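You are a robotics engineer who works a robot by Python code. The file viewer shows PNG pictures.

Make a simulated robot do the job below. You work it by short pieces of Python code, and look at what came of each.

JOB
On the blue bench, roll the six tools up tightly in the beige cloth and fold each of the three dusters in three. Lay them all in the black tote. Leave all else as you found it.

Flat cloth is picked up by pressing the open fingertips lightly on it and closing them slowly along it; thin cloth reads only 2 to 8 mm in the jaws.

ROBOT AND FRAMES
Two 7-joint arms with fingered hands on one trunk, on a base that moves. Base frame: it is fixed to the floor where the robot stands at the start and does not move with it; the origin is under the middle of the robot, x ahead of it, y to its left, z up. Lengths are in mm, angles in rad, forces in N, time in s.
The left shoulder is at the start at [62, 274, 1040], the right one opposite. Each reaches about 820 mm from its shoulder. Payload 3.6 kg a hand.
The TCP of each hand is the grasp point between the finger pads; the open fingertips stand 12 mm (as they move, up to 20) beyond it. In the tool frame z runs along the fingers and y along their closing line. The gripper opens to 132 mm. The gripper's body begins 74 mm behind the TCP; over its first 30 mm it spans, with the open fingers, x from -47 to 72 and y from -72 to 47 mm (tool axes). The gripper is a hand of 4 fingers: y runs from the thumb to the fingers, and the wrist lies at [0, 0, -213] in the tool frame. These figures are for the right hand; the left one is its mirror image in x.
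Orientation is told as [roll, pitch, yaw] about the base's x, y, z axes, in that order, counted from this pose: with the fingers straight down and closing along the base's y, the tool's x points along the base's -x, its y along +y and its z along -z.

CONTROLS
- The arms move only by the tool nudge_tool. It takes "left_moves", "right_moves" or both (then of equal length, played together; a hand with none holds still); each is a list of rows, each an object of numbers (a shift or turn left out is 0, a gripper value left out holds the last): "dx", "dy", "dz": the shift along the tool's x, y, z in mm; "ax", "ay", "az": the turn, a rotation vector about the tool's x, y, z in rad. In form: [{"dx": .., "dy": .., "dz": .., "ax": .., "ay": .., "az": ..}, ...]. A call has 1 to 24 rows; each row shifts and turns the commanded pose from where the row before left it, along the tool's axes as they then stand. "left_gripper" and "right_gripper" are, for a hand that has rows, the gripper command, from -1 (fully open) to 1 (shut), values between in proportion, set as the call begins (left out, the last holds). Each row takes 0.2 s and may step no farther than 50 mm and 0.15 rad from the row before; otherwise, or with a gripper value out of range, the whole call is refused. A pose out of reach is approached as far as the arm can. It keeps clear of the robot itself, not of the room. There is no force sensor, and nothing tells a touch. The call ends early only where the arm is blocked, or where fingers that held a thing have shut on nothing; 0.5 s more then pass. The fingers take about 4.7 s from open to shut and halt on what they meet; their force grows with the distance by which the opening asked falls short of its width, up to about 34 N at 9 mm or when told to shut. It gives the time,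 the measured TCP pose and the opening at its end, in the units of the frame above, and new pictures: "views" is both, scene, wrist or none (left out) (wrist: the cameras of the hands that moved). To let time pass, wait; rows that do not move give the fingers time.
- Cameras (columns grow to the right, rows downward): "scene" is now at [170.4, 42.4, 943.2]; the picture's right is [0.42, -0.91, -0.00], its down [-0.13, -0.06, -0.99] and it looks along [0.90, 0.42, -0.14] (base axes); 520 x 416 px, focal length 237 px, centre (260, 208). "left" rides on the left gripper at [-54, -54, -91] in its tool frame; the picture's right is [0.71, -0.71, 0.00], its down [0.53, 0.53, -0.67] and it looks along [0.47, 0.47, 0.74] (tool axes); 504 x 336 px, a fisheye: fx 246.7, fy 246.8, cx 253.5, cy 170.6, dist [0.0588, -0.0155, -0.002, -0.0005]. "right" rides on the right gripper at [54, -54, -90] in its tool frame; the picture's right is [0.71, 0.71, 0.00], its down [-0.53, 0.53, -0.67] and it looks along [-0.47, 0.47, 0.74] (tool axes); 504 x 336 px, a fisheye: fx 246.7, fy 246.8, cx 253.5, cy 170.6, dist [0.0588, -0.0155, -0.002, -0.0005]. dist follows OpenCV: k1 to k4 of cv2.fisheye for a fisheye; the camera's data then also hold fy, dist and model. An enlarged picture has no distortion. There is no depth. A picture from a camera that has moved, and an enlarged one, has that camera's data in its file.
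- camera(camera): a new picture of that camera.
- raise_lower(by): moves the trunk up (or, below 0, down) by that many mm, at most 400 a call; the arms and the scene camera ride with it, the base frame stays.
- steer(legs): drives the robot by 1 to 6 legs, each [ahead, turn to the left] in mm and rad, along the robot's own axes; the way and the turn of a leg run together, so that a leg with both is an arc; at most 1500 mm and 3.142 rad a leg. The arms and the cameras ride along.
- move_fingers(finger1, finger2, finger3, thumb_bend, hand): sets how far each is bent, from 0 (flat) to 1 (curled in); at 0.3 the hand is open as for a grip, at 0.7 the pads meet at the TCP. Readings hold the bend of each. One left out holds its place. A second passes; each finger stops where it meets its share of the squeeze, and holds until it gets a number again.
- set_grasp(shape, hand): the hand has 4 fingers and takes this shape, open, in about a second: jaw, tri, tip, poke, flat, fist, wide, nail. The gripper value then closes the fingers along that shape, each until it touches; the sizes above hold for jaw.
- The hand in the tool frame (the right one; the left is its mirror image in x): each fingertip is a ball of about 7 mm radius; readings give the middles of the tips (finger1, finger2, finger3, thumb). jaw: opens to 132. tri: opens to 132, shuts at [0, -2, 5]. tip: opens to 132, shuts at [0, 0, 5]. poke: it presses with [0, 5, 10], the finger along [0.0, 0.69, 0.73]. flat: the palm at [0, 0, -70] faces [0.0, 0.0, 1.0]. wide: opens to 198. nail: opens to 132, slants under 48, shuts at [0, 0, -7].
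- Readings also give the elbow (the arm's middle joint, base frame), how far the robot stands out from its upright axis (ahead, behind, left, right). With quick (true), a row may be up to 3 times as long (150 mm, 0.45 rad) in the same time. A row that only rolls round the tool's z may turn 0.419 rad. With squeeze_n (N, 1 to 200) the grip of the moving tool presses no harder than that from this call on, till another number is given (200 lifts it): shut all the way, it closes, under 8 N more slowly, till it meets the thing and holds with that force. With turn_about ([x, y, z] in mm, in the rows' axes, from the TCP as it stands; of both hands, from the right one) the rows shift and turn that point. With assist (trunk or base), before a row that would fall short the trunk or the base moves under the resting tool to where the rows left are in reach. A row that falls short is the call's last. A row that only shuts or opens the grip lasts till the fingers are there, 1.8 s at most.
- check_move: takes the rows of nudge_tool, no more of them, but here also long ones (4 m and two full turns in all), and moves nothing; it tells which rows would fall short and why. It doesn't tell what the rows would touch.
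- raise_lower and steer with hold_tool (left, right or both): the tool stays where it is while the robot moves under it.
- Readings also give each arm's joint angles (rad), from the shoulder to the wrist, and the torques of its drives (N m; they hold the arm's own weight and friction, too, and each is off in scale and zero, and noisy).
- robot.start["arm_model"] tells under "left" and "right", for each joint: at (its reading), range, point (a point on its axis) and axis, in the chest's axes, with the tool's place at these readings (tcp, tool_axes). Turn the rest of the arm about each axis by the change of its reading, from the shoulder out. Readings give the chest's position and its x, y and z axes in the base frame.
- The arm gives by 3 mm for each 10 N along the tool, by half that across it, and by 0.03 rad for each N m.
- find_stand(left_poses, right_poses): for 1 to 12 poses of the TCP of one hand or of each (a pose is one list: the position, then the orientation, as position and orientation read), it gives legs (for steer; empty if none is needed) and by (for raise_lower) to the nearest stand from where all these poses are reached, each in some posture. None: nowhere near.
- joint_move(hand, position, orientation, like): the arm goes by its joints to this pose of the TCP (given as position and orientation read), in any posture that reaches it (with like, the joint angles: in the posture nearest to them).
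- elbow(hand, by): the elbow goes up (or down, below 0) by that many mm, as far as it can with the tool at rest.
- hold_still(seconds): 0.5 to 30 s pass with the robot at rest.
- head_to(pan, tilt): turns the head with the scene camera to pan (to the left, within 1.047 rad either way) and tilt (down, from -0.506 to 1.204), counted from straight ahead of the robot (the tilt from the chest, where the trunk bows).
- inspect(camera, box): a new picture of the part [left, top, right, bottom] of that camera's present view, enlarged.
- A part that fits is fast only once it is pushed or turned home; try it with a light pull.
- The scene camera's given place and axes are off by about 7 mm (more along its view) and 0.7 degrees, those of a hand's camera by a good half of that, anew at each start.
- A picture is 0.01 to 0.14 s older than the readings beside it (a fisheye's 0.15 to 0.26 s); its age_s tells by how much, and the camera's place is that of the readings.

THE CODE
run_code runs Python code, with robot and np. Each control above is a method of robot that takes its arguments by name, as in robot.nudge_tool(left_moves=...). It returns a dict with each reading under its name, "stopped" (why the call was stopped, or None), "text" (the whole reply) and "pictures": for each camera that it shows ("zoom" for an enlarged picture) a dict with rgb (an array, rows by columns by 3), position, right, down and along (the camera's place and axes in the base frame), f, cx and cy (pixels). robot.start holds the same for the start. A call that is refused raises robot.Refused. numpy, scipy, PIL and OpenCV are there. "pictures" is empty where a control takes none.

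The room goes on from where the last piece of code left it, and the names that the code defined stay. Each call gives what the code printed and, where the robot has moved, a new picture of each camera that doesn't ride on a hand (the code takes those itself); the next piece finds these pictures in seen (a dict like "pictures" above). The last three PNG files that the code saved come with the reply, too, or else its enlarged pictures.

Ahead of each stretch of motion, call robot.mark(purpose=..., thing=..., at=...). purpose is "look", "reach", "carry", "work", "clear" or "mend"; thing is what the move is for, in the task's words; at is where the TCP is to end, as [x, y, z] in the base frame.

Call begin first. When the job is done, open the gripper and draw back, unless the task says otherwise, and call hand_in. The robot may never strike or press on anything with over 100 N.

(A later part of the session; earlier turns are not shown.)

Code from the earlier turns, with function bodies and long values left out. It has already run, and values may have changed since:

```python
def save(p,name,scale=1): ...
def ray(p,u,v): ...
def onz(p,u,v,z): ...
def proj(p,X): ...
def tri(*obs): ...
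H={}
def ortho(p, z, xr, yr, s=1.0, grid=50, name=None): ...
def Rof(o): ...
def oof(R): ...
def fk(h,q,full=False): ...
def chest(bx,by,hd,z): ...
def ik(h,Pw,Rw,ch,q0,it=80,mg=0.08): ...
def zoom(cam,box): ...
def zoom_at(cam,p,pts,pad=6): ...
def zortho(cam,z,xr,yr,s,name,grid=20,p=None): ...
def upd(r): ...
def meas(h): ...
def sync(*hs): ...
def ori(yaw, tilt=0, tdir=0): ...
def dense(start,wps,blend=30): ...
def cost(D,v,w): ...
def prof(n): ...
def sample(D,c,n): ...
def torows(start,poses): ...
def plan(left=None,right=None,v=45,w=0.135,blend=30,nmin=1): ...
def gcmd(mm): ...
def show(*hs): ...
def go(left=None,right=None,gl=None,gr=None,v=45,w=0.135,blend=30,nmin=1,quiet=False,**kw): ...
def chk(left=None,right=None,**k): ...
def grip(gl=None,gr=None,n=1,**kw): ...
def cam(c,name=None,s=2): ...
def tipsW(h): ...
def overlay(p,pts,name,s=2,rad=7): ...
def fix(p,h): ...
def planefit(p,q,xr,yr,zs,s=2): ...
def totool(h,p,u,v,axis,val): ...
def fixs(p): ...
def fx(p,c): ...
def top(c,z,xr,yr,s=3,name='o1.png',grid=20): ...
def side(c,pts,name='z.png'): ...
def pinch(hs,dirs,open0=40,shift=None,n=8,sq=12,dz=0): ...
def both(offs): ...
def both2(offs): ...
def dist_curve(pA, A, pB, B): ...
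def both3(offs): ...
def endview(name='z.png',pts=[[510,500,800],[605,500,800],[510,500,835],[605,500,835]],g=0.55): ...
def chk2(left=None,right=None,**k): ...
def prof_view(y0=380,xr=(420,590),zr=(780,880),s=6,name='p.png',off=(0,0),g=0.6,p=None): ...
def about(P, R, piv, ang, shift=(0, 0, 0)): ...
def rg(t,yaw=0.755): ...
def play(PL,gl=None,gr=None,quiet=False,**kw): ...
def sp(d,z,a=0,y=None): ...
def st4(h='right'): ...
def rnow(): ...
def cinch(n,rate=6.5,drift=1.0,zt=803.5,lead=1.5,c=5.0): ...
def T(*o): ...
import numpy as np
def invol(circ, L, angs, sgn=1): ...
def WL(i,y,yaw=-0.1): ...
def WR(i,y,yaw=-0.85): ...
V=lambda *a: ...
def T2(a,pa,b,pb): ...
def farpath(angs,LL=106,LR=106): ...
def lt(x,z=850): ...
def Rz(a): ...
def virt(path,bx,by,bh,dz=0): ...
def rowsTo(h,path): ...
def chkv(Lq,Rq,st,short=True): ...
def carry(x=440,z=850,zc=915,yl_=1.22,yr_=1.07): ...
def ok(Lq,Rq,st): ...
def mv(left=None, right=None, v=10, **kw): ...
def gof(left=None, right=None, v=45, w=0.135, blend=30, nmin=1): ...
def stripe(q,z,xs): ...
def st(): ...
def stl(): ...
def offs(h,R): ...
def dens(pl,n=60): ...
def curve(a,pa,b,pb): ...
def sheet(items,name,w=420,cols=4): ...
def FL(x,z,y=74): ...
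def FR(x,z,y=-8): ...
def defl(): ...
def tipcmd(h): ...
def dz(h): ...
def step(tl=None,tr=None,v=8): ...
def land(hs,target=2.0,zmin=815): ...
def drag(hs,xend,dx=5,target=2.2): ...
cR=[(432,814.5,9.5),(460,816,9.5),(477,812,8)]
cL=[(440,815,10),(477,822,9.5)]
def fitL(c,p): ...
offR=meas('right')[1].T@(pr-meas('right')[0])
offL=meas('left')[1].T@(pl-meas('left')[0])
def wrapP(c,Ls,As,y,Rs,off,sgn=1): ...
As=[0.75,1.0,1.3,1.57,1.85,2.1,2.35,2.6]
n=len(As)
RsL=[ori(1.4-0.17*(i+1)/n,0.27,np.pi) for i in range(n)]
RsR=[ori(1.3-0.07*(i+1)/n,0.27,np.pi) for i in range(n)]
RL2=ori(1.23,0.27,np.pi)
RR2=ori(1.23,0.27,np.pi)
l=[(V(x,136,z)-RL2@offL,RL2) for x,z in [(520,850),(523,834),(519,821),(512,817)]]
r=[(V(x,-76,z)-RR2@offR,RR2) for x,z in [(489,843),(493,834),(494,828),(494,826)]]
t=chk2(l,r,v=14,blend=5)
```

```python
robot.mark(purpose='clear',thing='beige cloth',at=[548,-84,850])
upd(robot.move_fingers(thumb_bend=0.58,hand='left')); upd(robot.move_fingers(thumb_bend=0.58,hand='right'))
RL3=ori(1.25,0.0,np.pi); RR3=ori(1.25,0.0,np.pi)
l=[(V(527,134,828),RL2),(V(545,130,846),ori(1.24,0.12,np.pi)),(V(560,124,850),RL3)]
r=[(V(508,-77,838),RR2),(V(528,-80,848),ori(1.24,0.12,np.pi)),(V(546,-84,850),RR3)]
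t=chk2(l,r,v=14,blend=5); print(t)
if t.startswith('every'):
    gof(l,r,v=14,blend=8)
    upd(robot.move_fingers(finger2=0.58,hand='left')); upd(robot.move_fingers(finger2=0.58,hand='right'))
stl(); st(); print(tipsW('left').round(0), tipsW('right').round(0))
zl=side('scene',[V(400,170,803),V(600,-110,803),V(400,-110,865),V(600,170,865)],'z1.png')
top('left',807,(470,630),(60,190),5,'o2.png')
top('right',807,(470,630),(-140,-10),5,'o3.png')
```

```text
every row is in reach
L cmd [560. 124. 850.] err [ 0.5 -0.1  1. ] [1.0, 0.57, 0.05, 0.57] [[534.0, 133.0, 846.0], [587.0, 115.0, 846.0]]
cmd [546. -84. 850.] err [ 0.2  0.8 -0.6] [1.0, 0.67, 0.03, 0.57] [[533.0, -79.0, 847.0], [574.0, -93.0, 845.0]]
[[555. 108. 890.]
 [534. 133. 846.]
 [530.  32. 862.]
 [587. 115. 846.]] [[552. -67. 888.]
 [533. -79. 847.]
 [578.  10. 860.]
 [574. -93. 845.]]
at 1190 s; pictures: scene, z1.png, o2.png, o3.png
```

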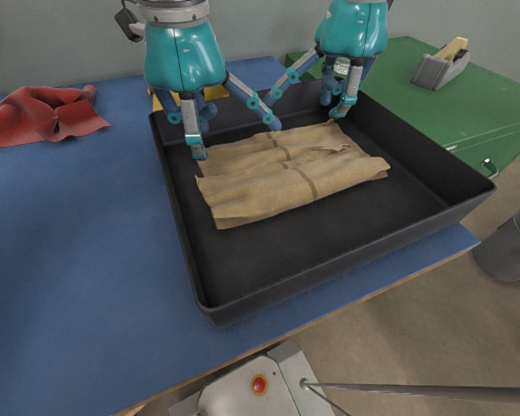

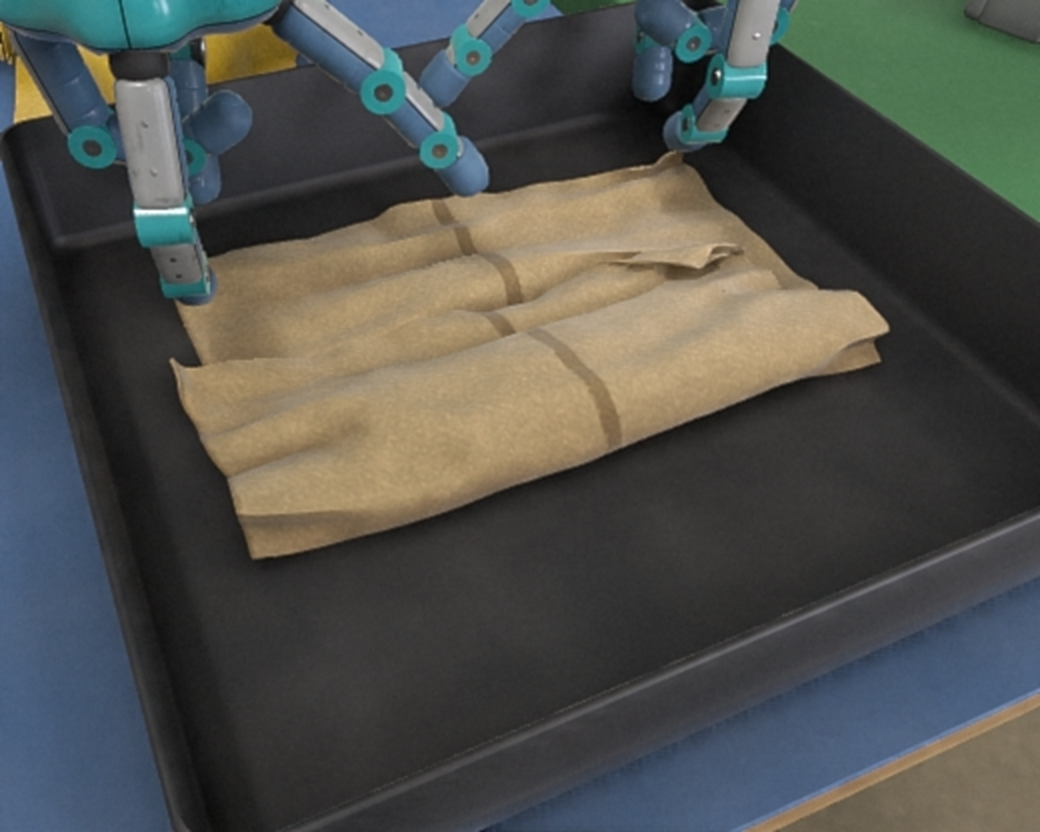

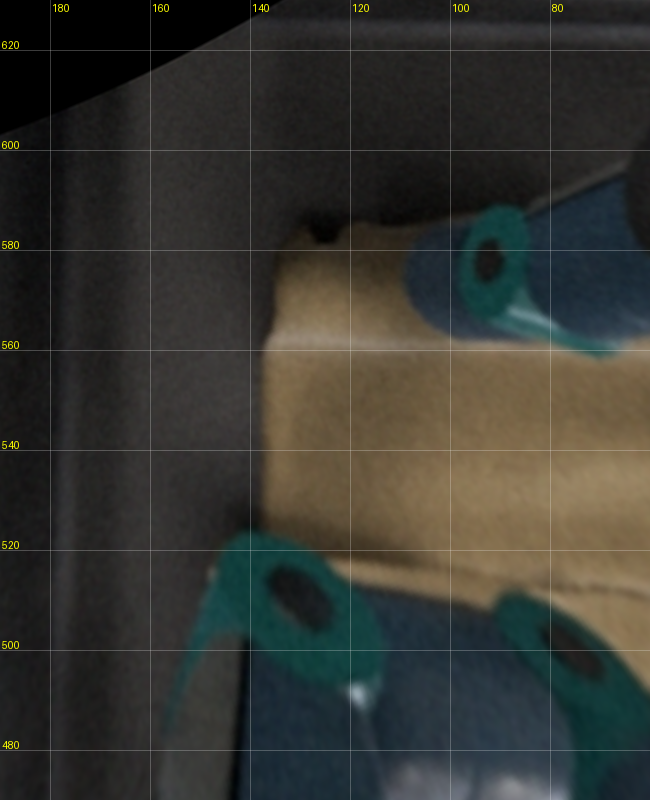

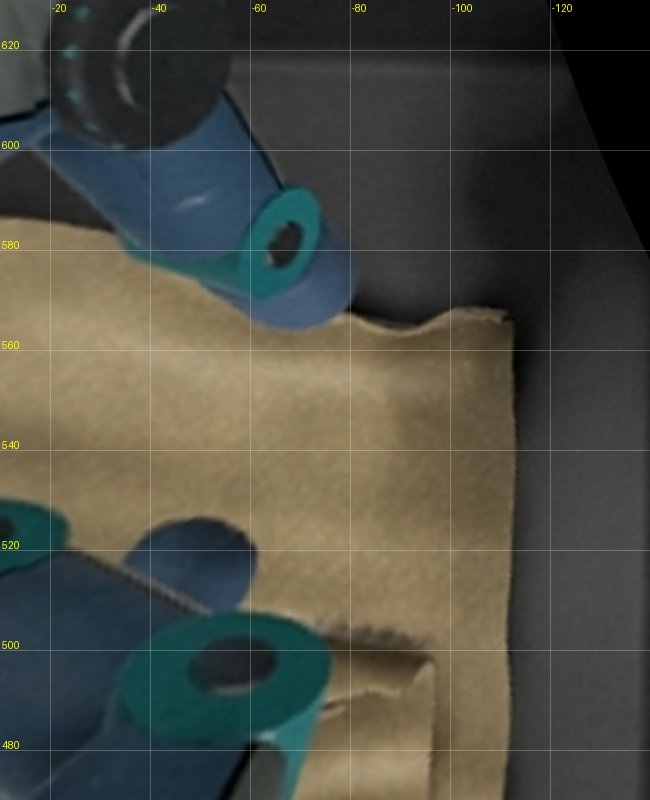

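```python
robot.mark(purpose='reach',thing='beige cloth',at=[549,-87,815])
l=[(V(562,119,835),RL3),(V(562,119,817.5),RL3)]
r=[(V(548,-87,835),RR3),(V(548,-87,815),RR3)]
t=chk2(l,r,v=14,blend=5); print(t)
if t.startswith('every'):
    gof(l,r,v=14,blend=5)
stl(); st()
zl=side('left',[V(530,150,803),V(600,90,803),V(530,90,825),V(600,150,825)],'z1.png')
zr=side('right',[V(515,-120,803),V(590,-60,803),V(515,-60,825),V(590,-120,825)],'z2.png')
```

```text
every row is in reach
L cmd [562.  119.  817.5] err [-0.2  0.2  1.3] [1.0, 0.57, 0.05, 0.57] [[535.0, 128.0, 814.0], [588.0, 110.0, 814.0]]
cmd [548. -87. 815.] err [0.3 0.7 0. ] [1.0, 0.57, 0.03, 0.57] [[522.0, -78.0, 809.0], [576.0, -96.0, 811.0]]
at 1191 s; pictures: scene, z1.png, z2.png
```

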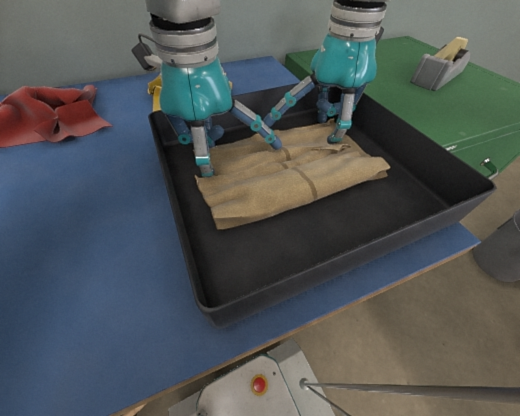

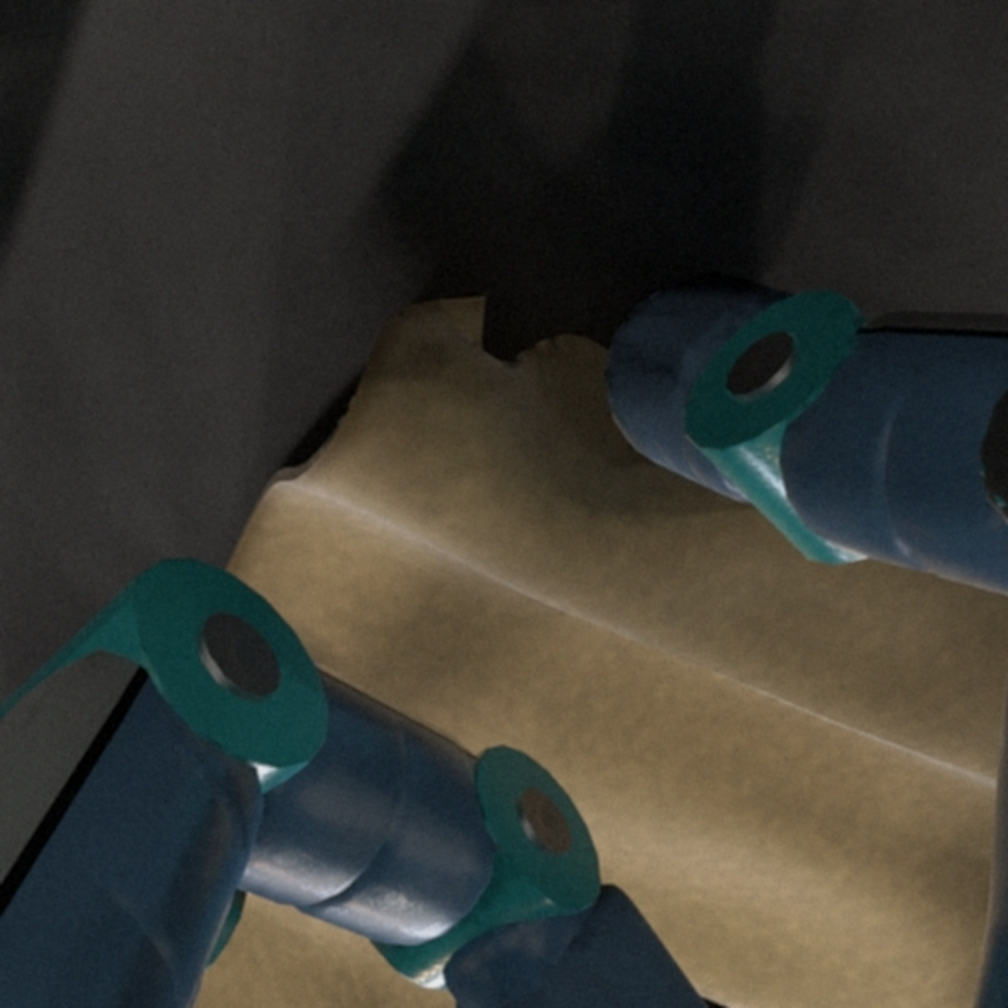

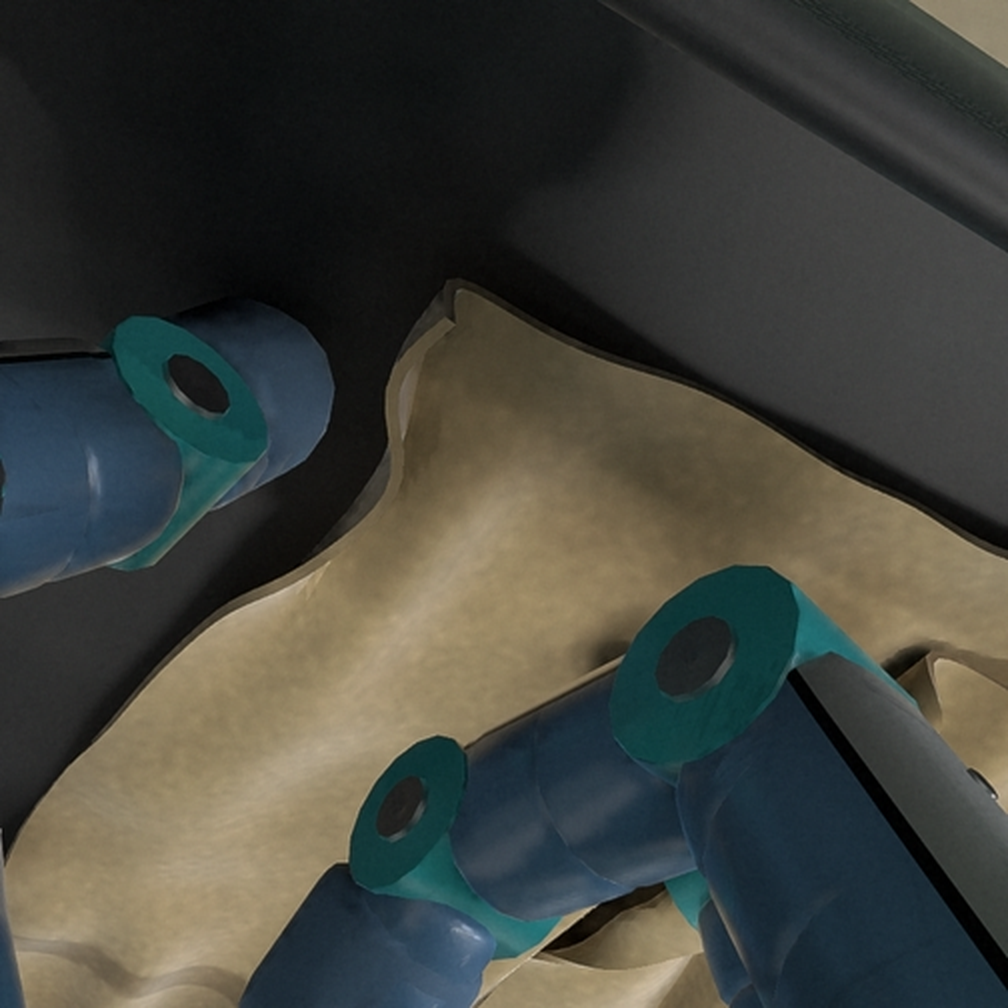

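```python
robot.mark(purpose='work',thing='beige cloth',at=[552,-88,835])
upd(robot.move_fingers(finger2=0.73,thumb_bend=0.73,hand='right'))
upd(robot.move_fingers(finger2=0.73,thumb_bend=0.73,hand='left'))
upd(robot.hold_still(seconds=0.5))
stl(); st()
zl=side('left',[V(530,150,803),V(600,90,803),V(530,90,825),V(600,150,825)],'z1.png')
zr=side('right',[V(515,-120,803),V(590,-60,803),V(515,-60,825),V(590,-120,825)],'z2.png')
```

```text
L cmd [562.  119.  817.5] err [-1.8  0.3  3.6] [1.0, 0.58, 0.05, 0.75] [[536.0, 127.0, 813.0], [559.0, 120.0, 822.0]]
cmd [548. -87. 815.] err [-0.5  1.2  0.6] [1.0, 0.66, 0.03, 0.73] [[536.0, -82.0, 810.0], [547.0, -86.0, 817.0]]
at 1195 s; pictures: scene, z1.png, z2.png
```

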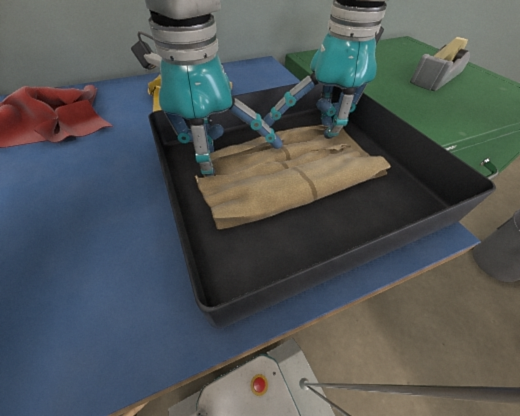

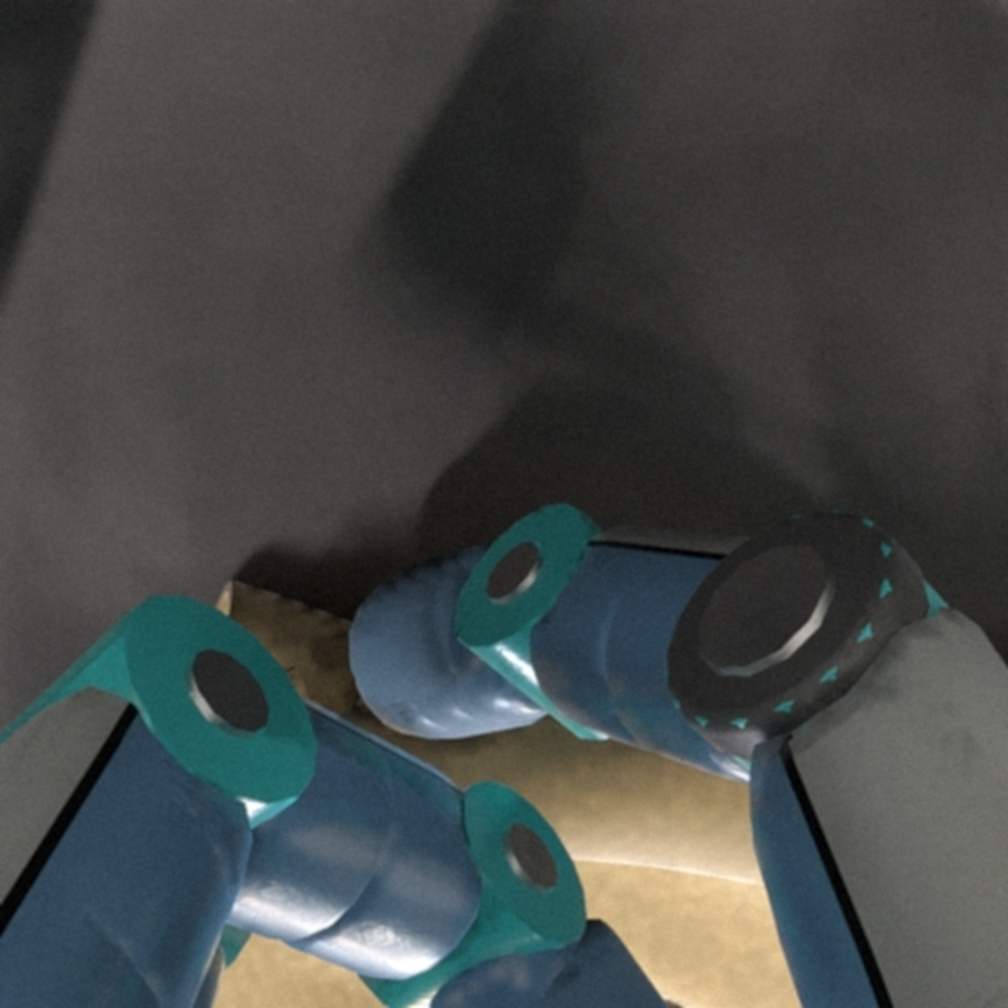

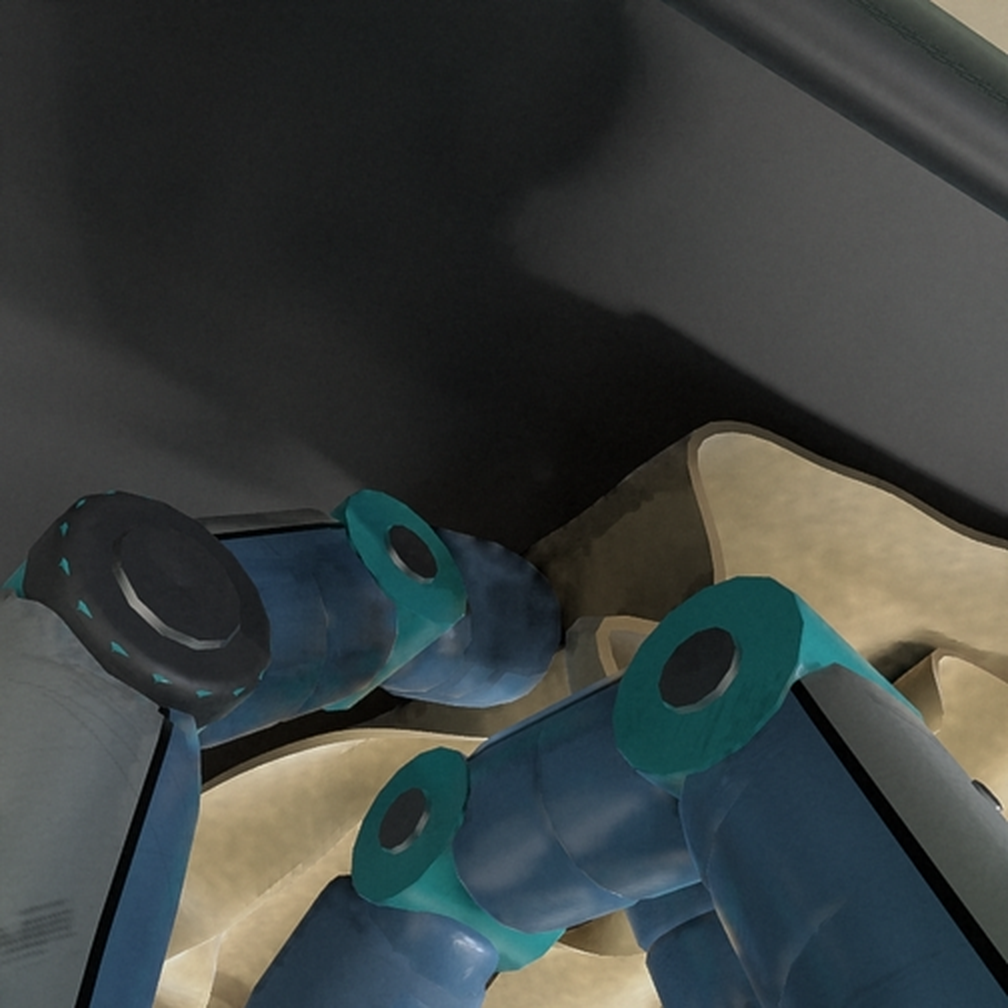

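```python
gof([(V(560,119,820),RL3)],None,v=10); stl()
upd(robot.move_fingers(finger2=0.73,thumb_bend=0.71,hand='left')); stl()
upd(robot.hold_still(seconds=0.5)); stl()
zl=side('left',[V(530,150,803),V(600,90,803),V(530,90,825),V(600,150,825)],'z1.png')
zs=side('scene',[V(480,170,803),V(600,60,803),V(480,60,845),V(600,170,845)],'z2.png')
```

```text
L cmd [560. 119. 820.] err [-0.2  0.7  1.5] [1.0, 0.61, 0.05, 0.75] [[542.0, 126.0, 814.0], [558.0, 121.0, 823.0]]
L cmd [560. 119. 820.] err [-0.1  0.6  1.2] [1.0, 0.67, 0.05, 0.72] [[550.0, 122.0, 816.0], [562.0, 119.0, 822.0]]
L cmd [560. 119. 820.] err [-0.1  0.6  1.3] [1.0, 0.67, 0.05, 0.72] [[550.0, 122.0, 816.0], [562.0, 118.0, 820.0]]
at 1197 s; pictures: scene, z1.png, z2.png
```

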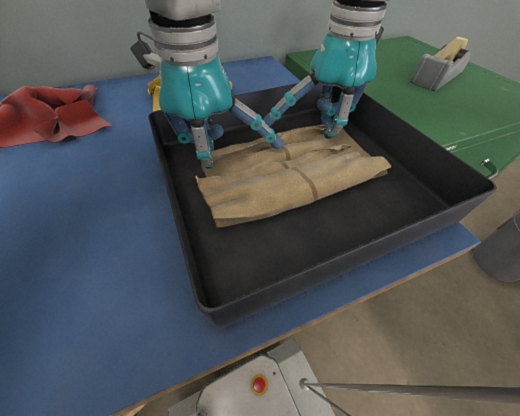

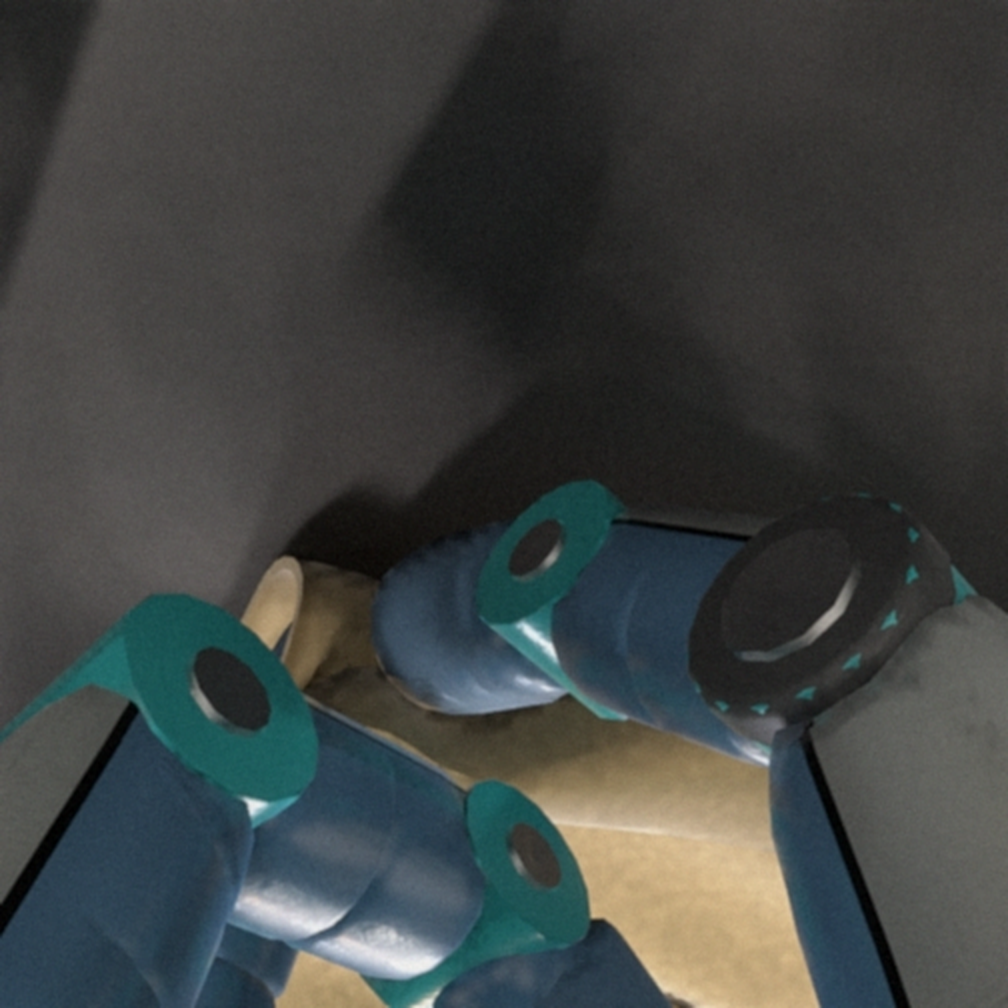

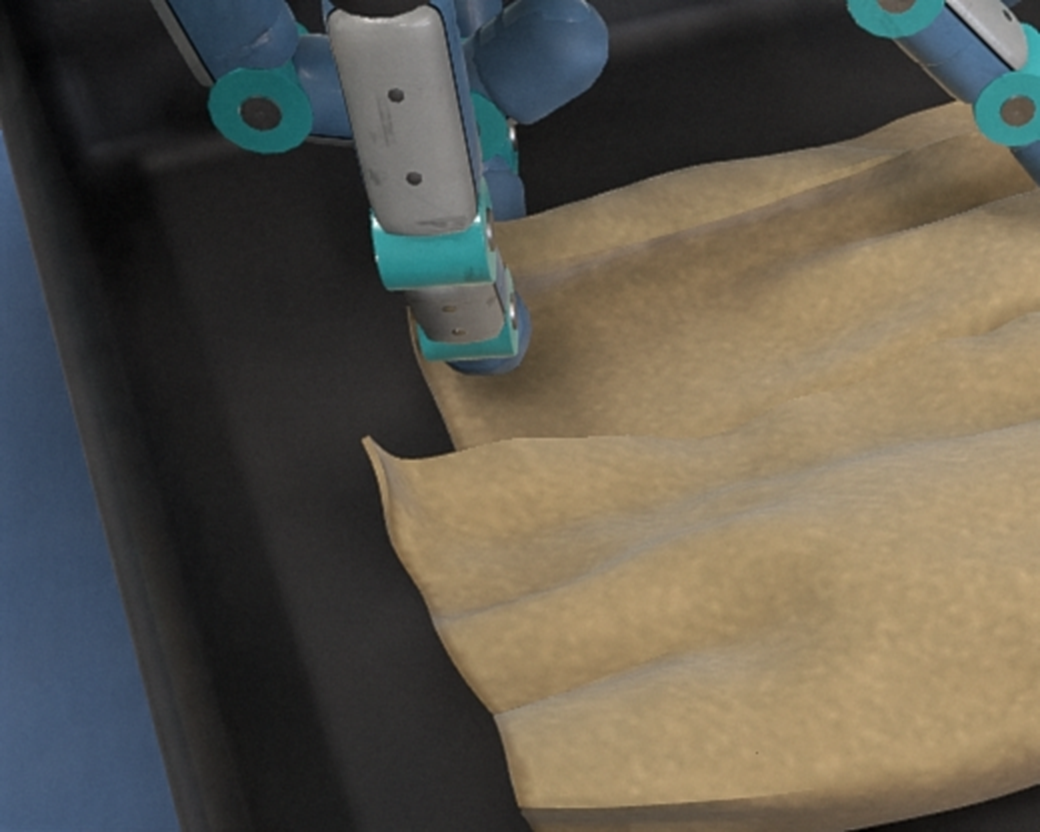

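```python
RT=ori(1.25,0.2,0)
l=[(V(562,120,840),RL3),(V(572,121,858),ori(1.25,0.06,0)),(V(606,122,864),RT)]
r=[(V(546,-88,833),RR3),(V(556,-89,850),ori(1.25,0.06,0)),(V(592,-90,855),RT)]
robot.mark(purpose='work',thing='beige cloth',at=r[-1][0].tolist())
t=chk2(l,r,v=14,blend=8); print(t)
if t.startswith('every'):
    gof(l,r,v=11,blend=8)
stl(); st()
zl=side('scene',[V(420,170,803),V(620,-110,803),V(420,-110,865),V(620,170,865)],'z1.png')
c=cam('left','b.png'); c=cam('right','c.png')
```

```text
every row is in reach
L cmd [606. 122. 864.] err [-0.3 -0.3  0.5] [1.0, 0.67, 0.05, 0.72] [[597.0, 124.0, 857.0], [608.0, 120.0, 864.0]]
cmd [592. -90. 855.] err [-0.1  1.  -0.2] [1.0, 0.66, 0.03, 0.73] [[582.0, -85.0, 847.0], [592.0, -89.0, 856.0]]
at 1200 s; pictures: scene, z1.png, b.png, c.png
```

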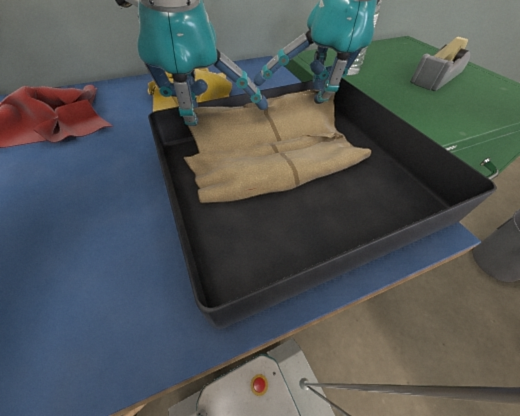

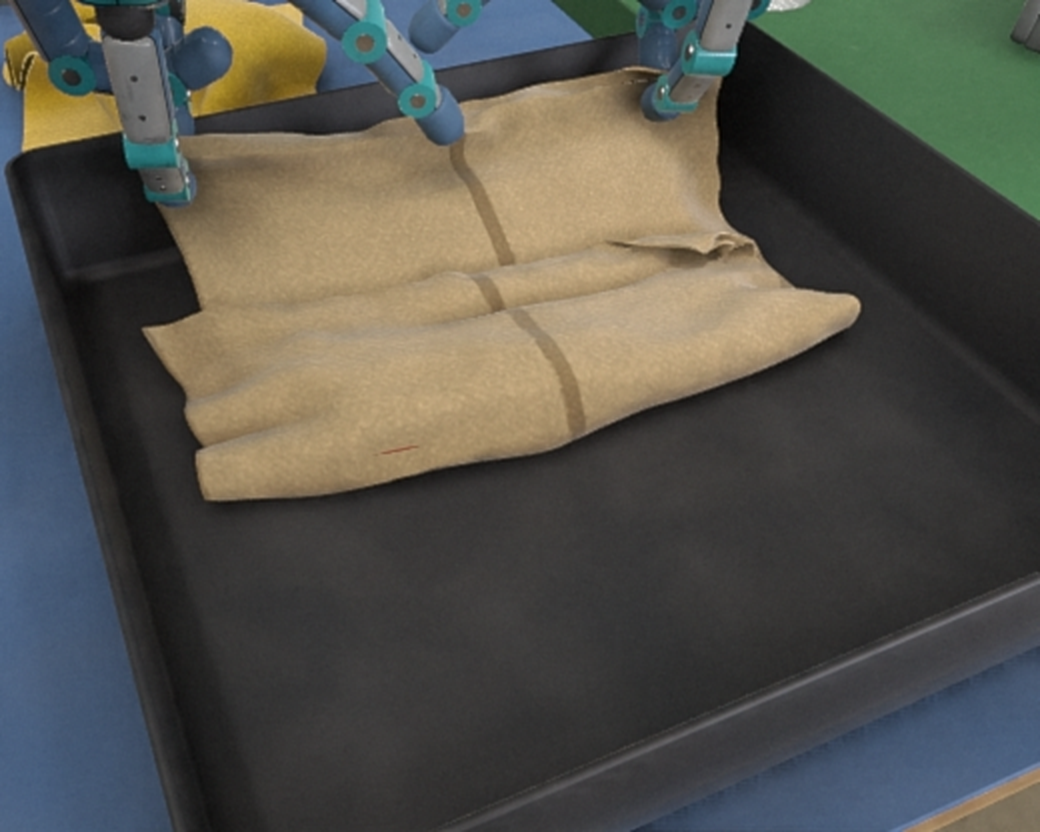

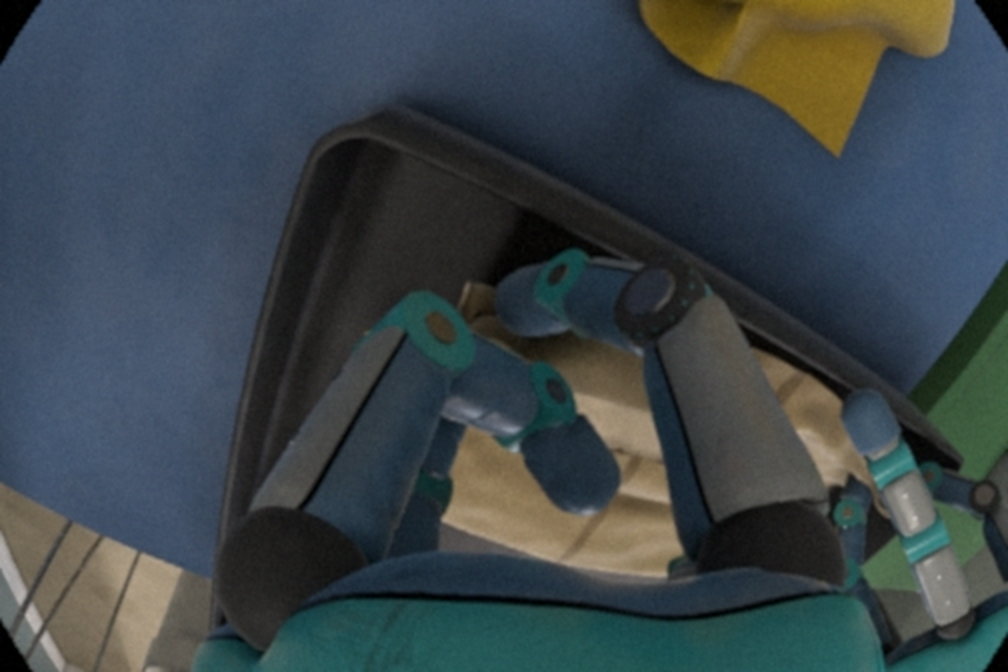

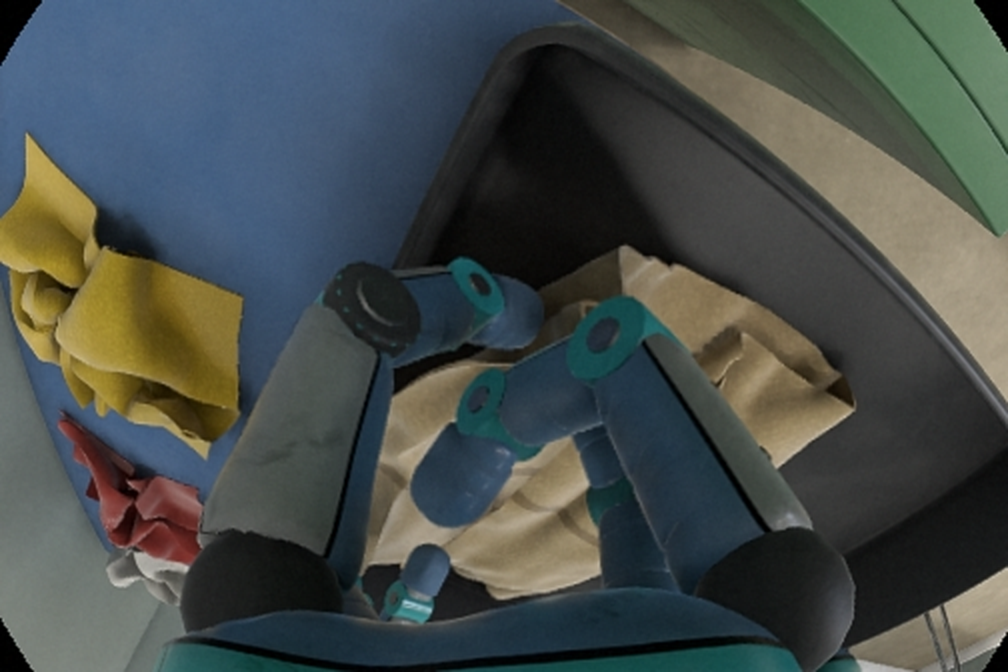

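```python
top('scene',812,(420,640),(-130,190),3,'o1.png')
za=side('left',[V(440,150,803),V(560,-100,803),V(440,-100,835),V(560,150,835)],'z1.png')
zb=side('right',[V(440,100,803),V(560,-115,803),V(440,-115,835),V(560,100,835)],'z2.png')
```

```text
at 1200 s; pictures: o1.png, z1.png, z2.png
```

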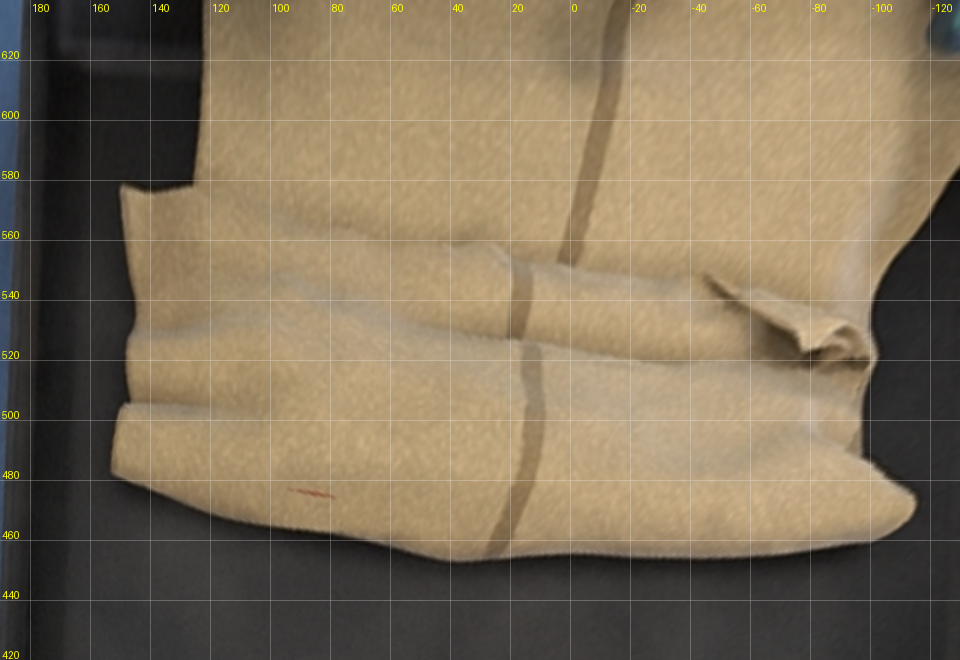

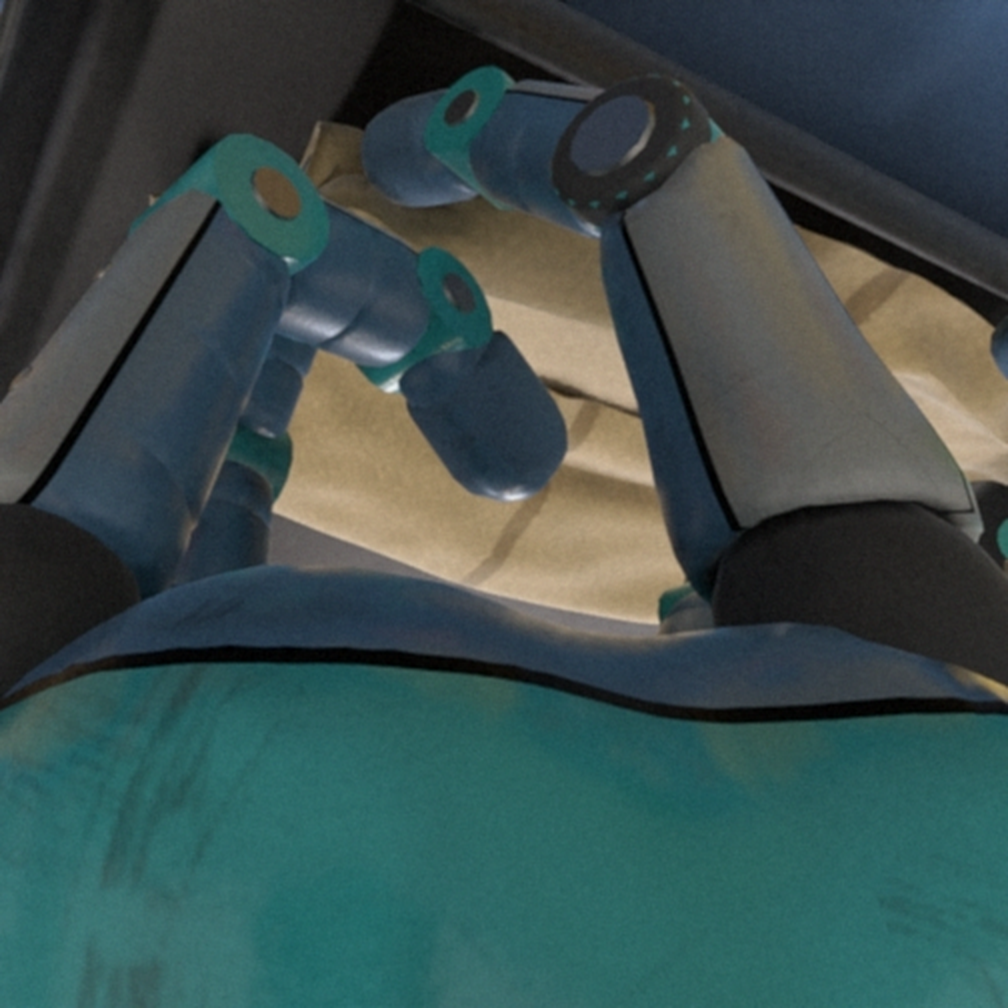

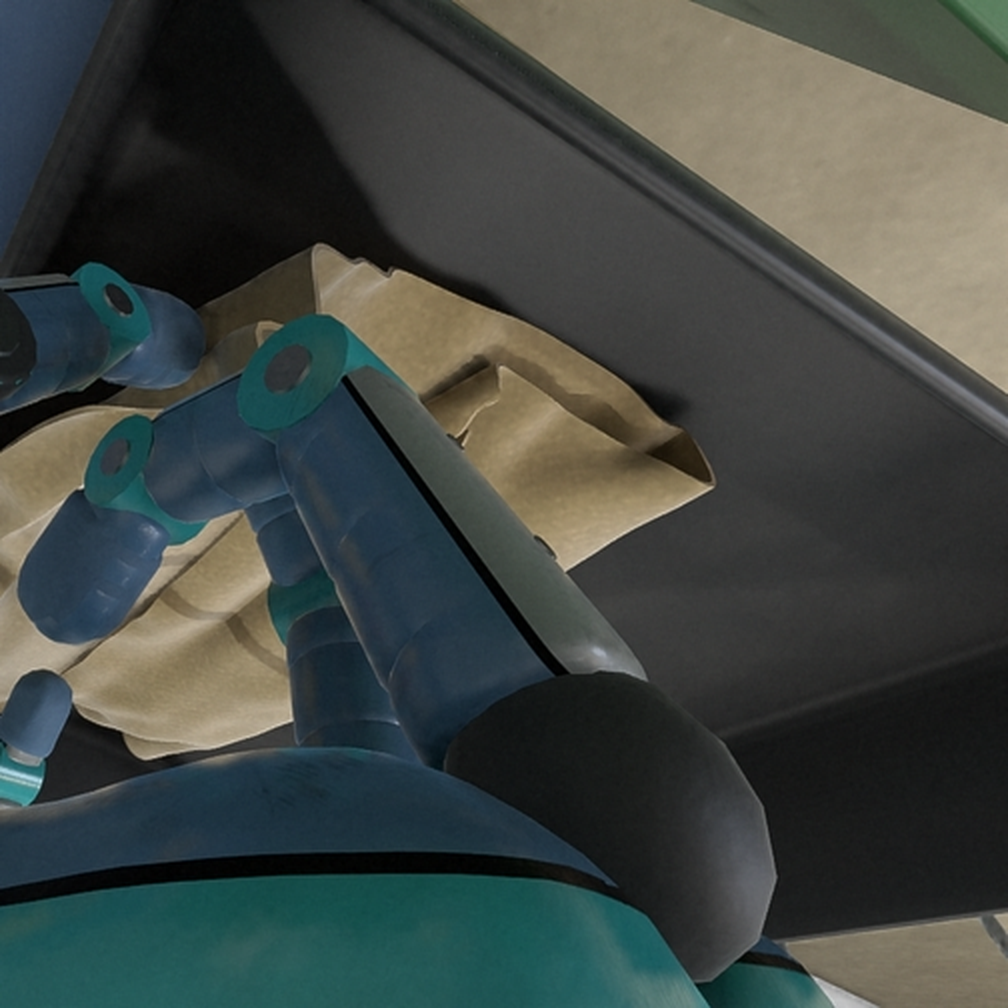

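```python
pr=tipsW('right')[[1,3]].mean(0); pl=tipsW('left')[[1,3]].mean(0); print(pr,pl)
offR=meas('right')[1].T@(pr-meas('right')[0]); offL=meas('left')[1].T@(pl-meas('left')[0])
cR2=[(510,813,10),(493,817,12),(465,816,12)]
cL2=[(510,810,6),(513,822,12),(476,817,13)]
def fitL2(c,p):
    best=None
    for L in np.arange(60,170,0.5):
        A=np.arange(0.2,2.4,0.01); q=invol(c,L,A,-1); d=np.hypot(q[:,0]-p[0],q[:,1]-p[2]); i=d.argmin()
        if best is None or d[i]<best[0]: best=(d[i],L,A[i])
    return best
fR=fitL2(cR2,pr); fL=fitL2(cL2,pl); print(fR,fL)
def tailP(c,L,a,d,y,R,off):
    q=invol([(x-d,z,r) for x,z,r in c],L+d,[a],-1)[0]; return (V(q[0],y,q[1])-R@off,R)
As=[0.75,1.0,1.25,1.4,1.5,1.6]; ds=[-2,-3,-1,6,14,22]
l=[tailP(cL2,fL[1],a,d*1.1,123,RT,offL) for a,d in zip(As,ds)]
r=[tailP(cR2,fR[1],a,d,-88,RT,offR) for a,d in zip(As,ds)]
print([p[0].round(0).tolist() for p in l]); print([p[0].round(0).tolist() for p in r])
robot.mark(purpose='work',thing='beige cloth',at=r[-1][0].tolist())
t=chk2(l,r,v=14,blend=6); print(t)
if t.startswith('every'):
    gof(l,r,v=11,blend=6)
stl(); st()
zl=side('scene',[V(400,170,803),V(560,-110,803),V(400,-110,865),V(560,170,905)],'z1.png')
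top('scene',812,(400,620),(-130,190),3,'o1.png')
c=cam('right','c.png')
```

```text
[586.691 -87.249 851.602] [602.612 122.447 860.433]
(np.float64(0.28029431337537103), np.float64(91.0), np.float64(0.5800000000000003)) (np.float64(0.4785186188114423), np.float64(108.5), np.float64(0.5600000000000003))
[[594.0, 122.0, 879.0], [577.0, 122.0, 893.0], [556.0, 122.0, 904.0], [537.0, 122.0, 915.0], [520.0, 122.0, 925.0], [501.0, 122.0, 934.0]]
[[584.0, -90.0, 864.0], [569.0, -90.0, 876.0], [550.0, -90.0, 887.0], [533.0, -90.0, 896.0], [518.0, -90.0, 905.0], [500.0, -90.0, 913.0]]
every row is in reach
L cmd [500.7 122.3 934. ] err [ 0.5 -0.3  0.6] [1.0, 0.67, 0.05, 0.72] [[493.0, 125.0, 927.0], [503.0, 121.0, 934.0]]
cmd [500.4 -89.7 913.4] err [-0.1  1.4 -0.7] [1.0, 0.66, 0.03, 0.73] [[490.0, -85.0, 905.0], [500.0, -88.0, 914.0]]
at 1204 s; pictures: scene, z1.png, o1.png, c.png
```

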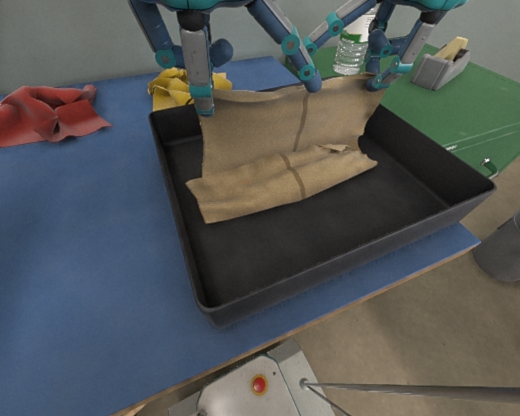

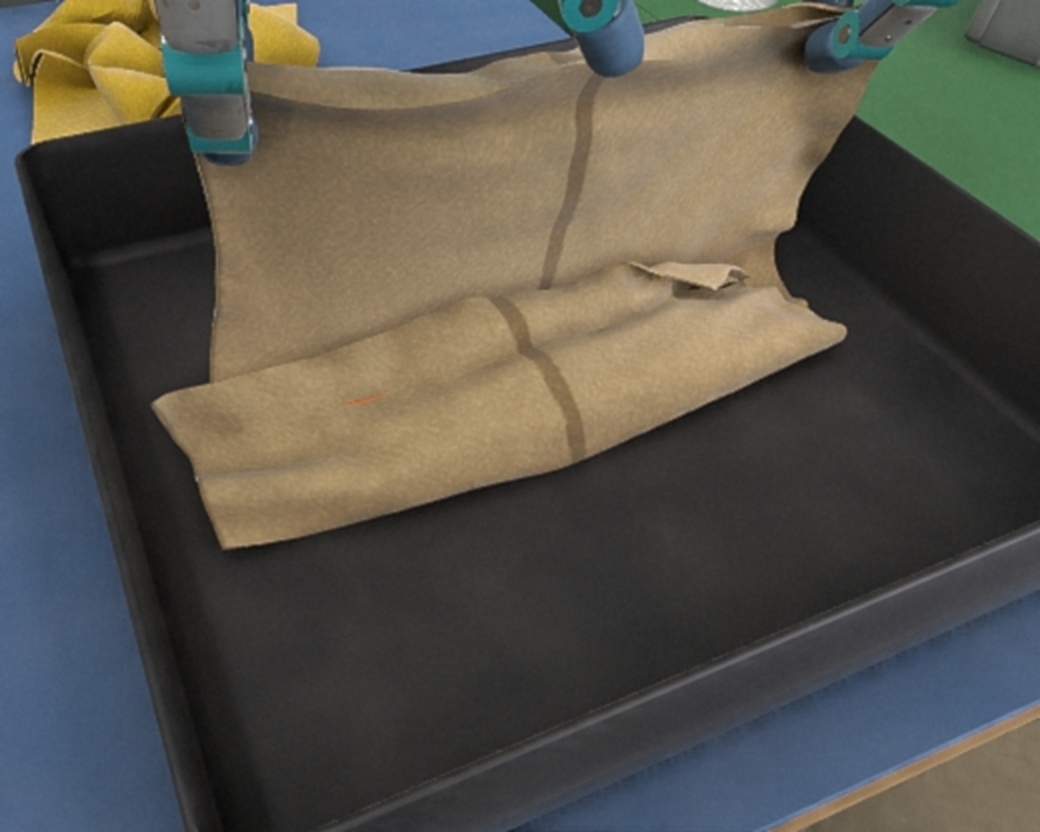

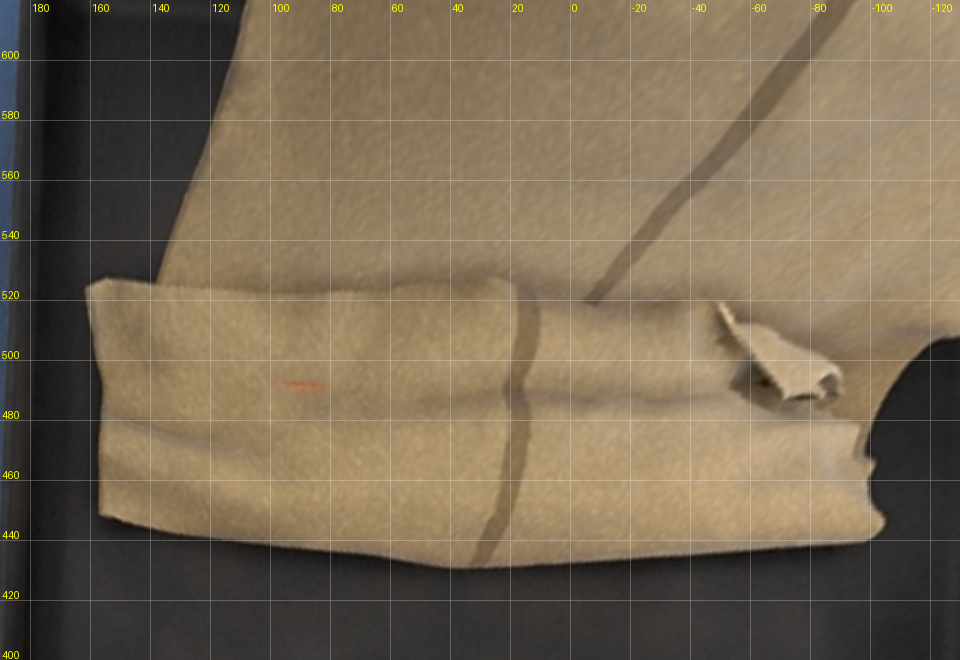

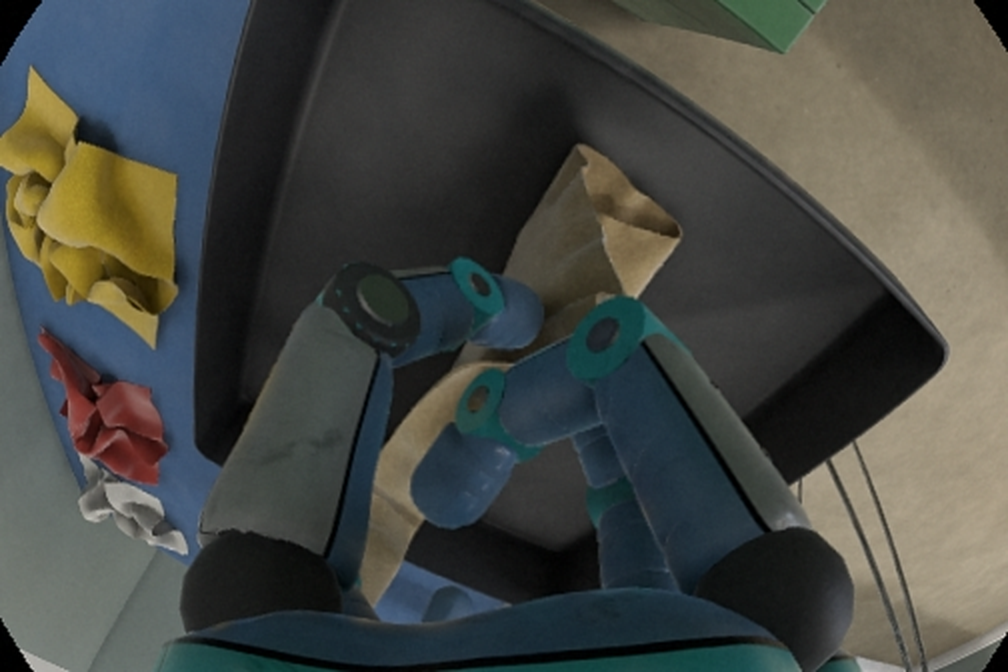

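```python
As=[1.68,1.8,2.0]; ds=[28,33,33]
l=[tailP(cL2,fL[1],a,d*1.1,124,RT,offL) for a,d in zip(As,ds)]
r=[tailP(cR2,fR[1],a,d,-87,RT,offR) for a,d in zip(As,ds)]
print([p[0].round(0).tolist() for p in l]); print([p[0].round(0).tolist() for p in r])
robot.mark(purpose='work',thing='beige cloth',at=r[-1][0].tolist())
l=l[:2]; r=r[:2]
t=chk2(l,r,v=14,blend=6); print(t)
if t.startswith('every'):
    gof(l,r,v=10,blend=6)
stl(); st()
zl=side('scene',[V(400,170,803),V(520,-110,803),V(400,-110,865),V(520,170,875)],'z1.png')
top('scene',812,(400,620),(-130,190),3,'o1.png')
top('right',812,(380,560),(-140,100),4,'o2.png')
print(H['scene']['position'])
```

```text
[[485.0, 123.0, 940.0], [465.0, 123.0, 943.0], [443.0, 123.0, 936.0]]
[[486.0, -89.0, 919.0], [468.0, -89.0, 922.0], [448.0, -89.0, 915.0]]
every row is in reach
L cmd [464.8 123.3 943. ] err [-0.2  0.   1. ] [1.0, 0.67, 0.05, 0.72] [[456.0, 126.0, 937.0], [467.0, 122.0, 943.0]]
cmd [467.9 -88.7 921.7] err [-0.1  0.9 -0.1] [1.0, 0.66, 0.03, 0.73] [[458.0, -84.0, 914.0], [468.0, -88.0, 923.0]]
[ 276.5  167.9 1046.7]
at 1205 s; pictures: scene, z1.png, o1.png, o2.png
```

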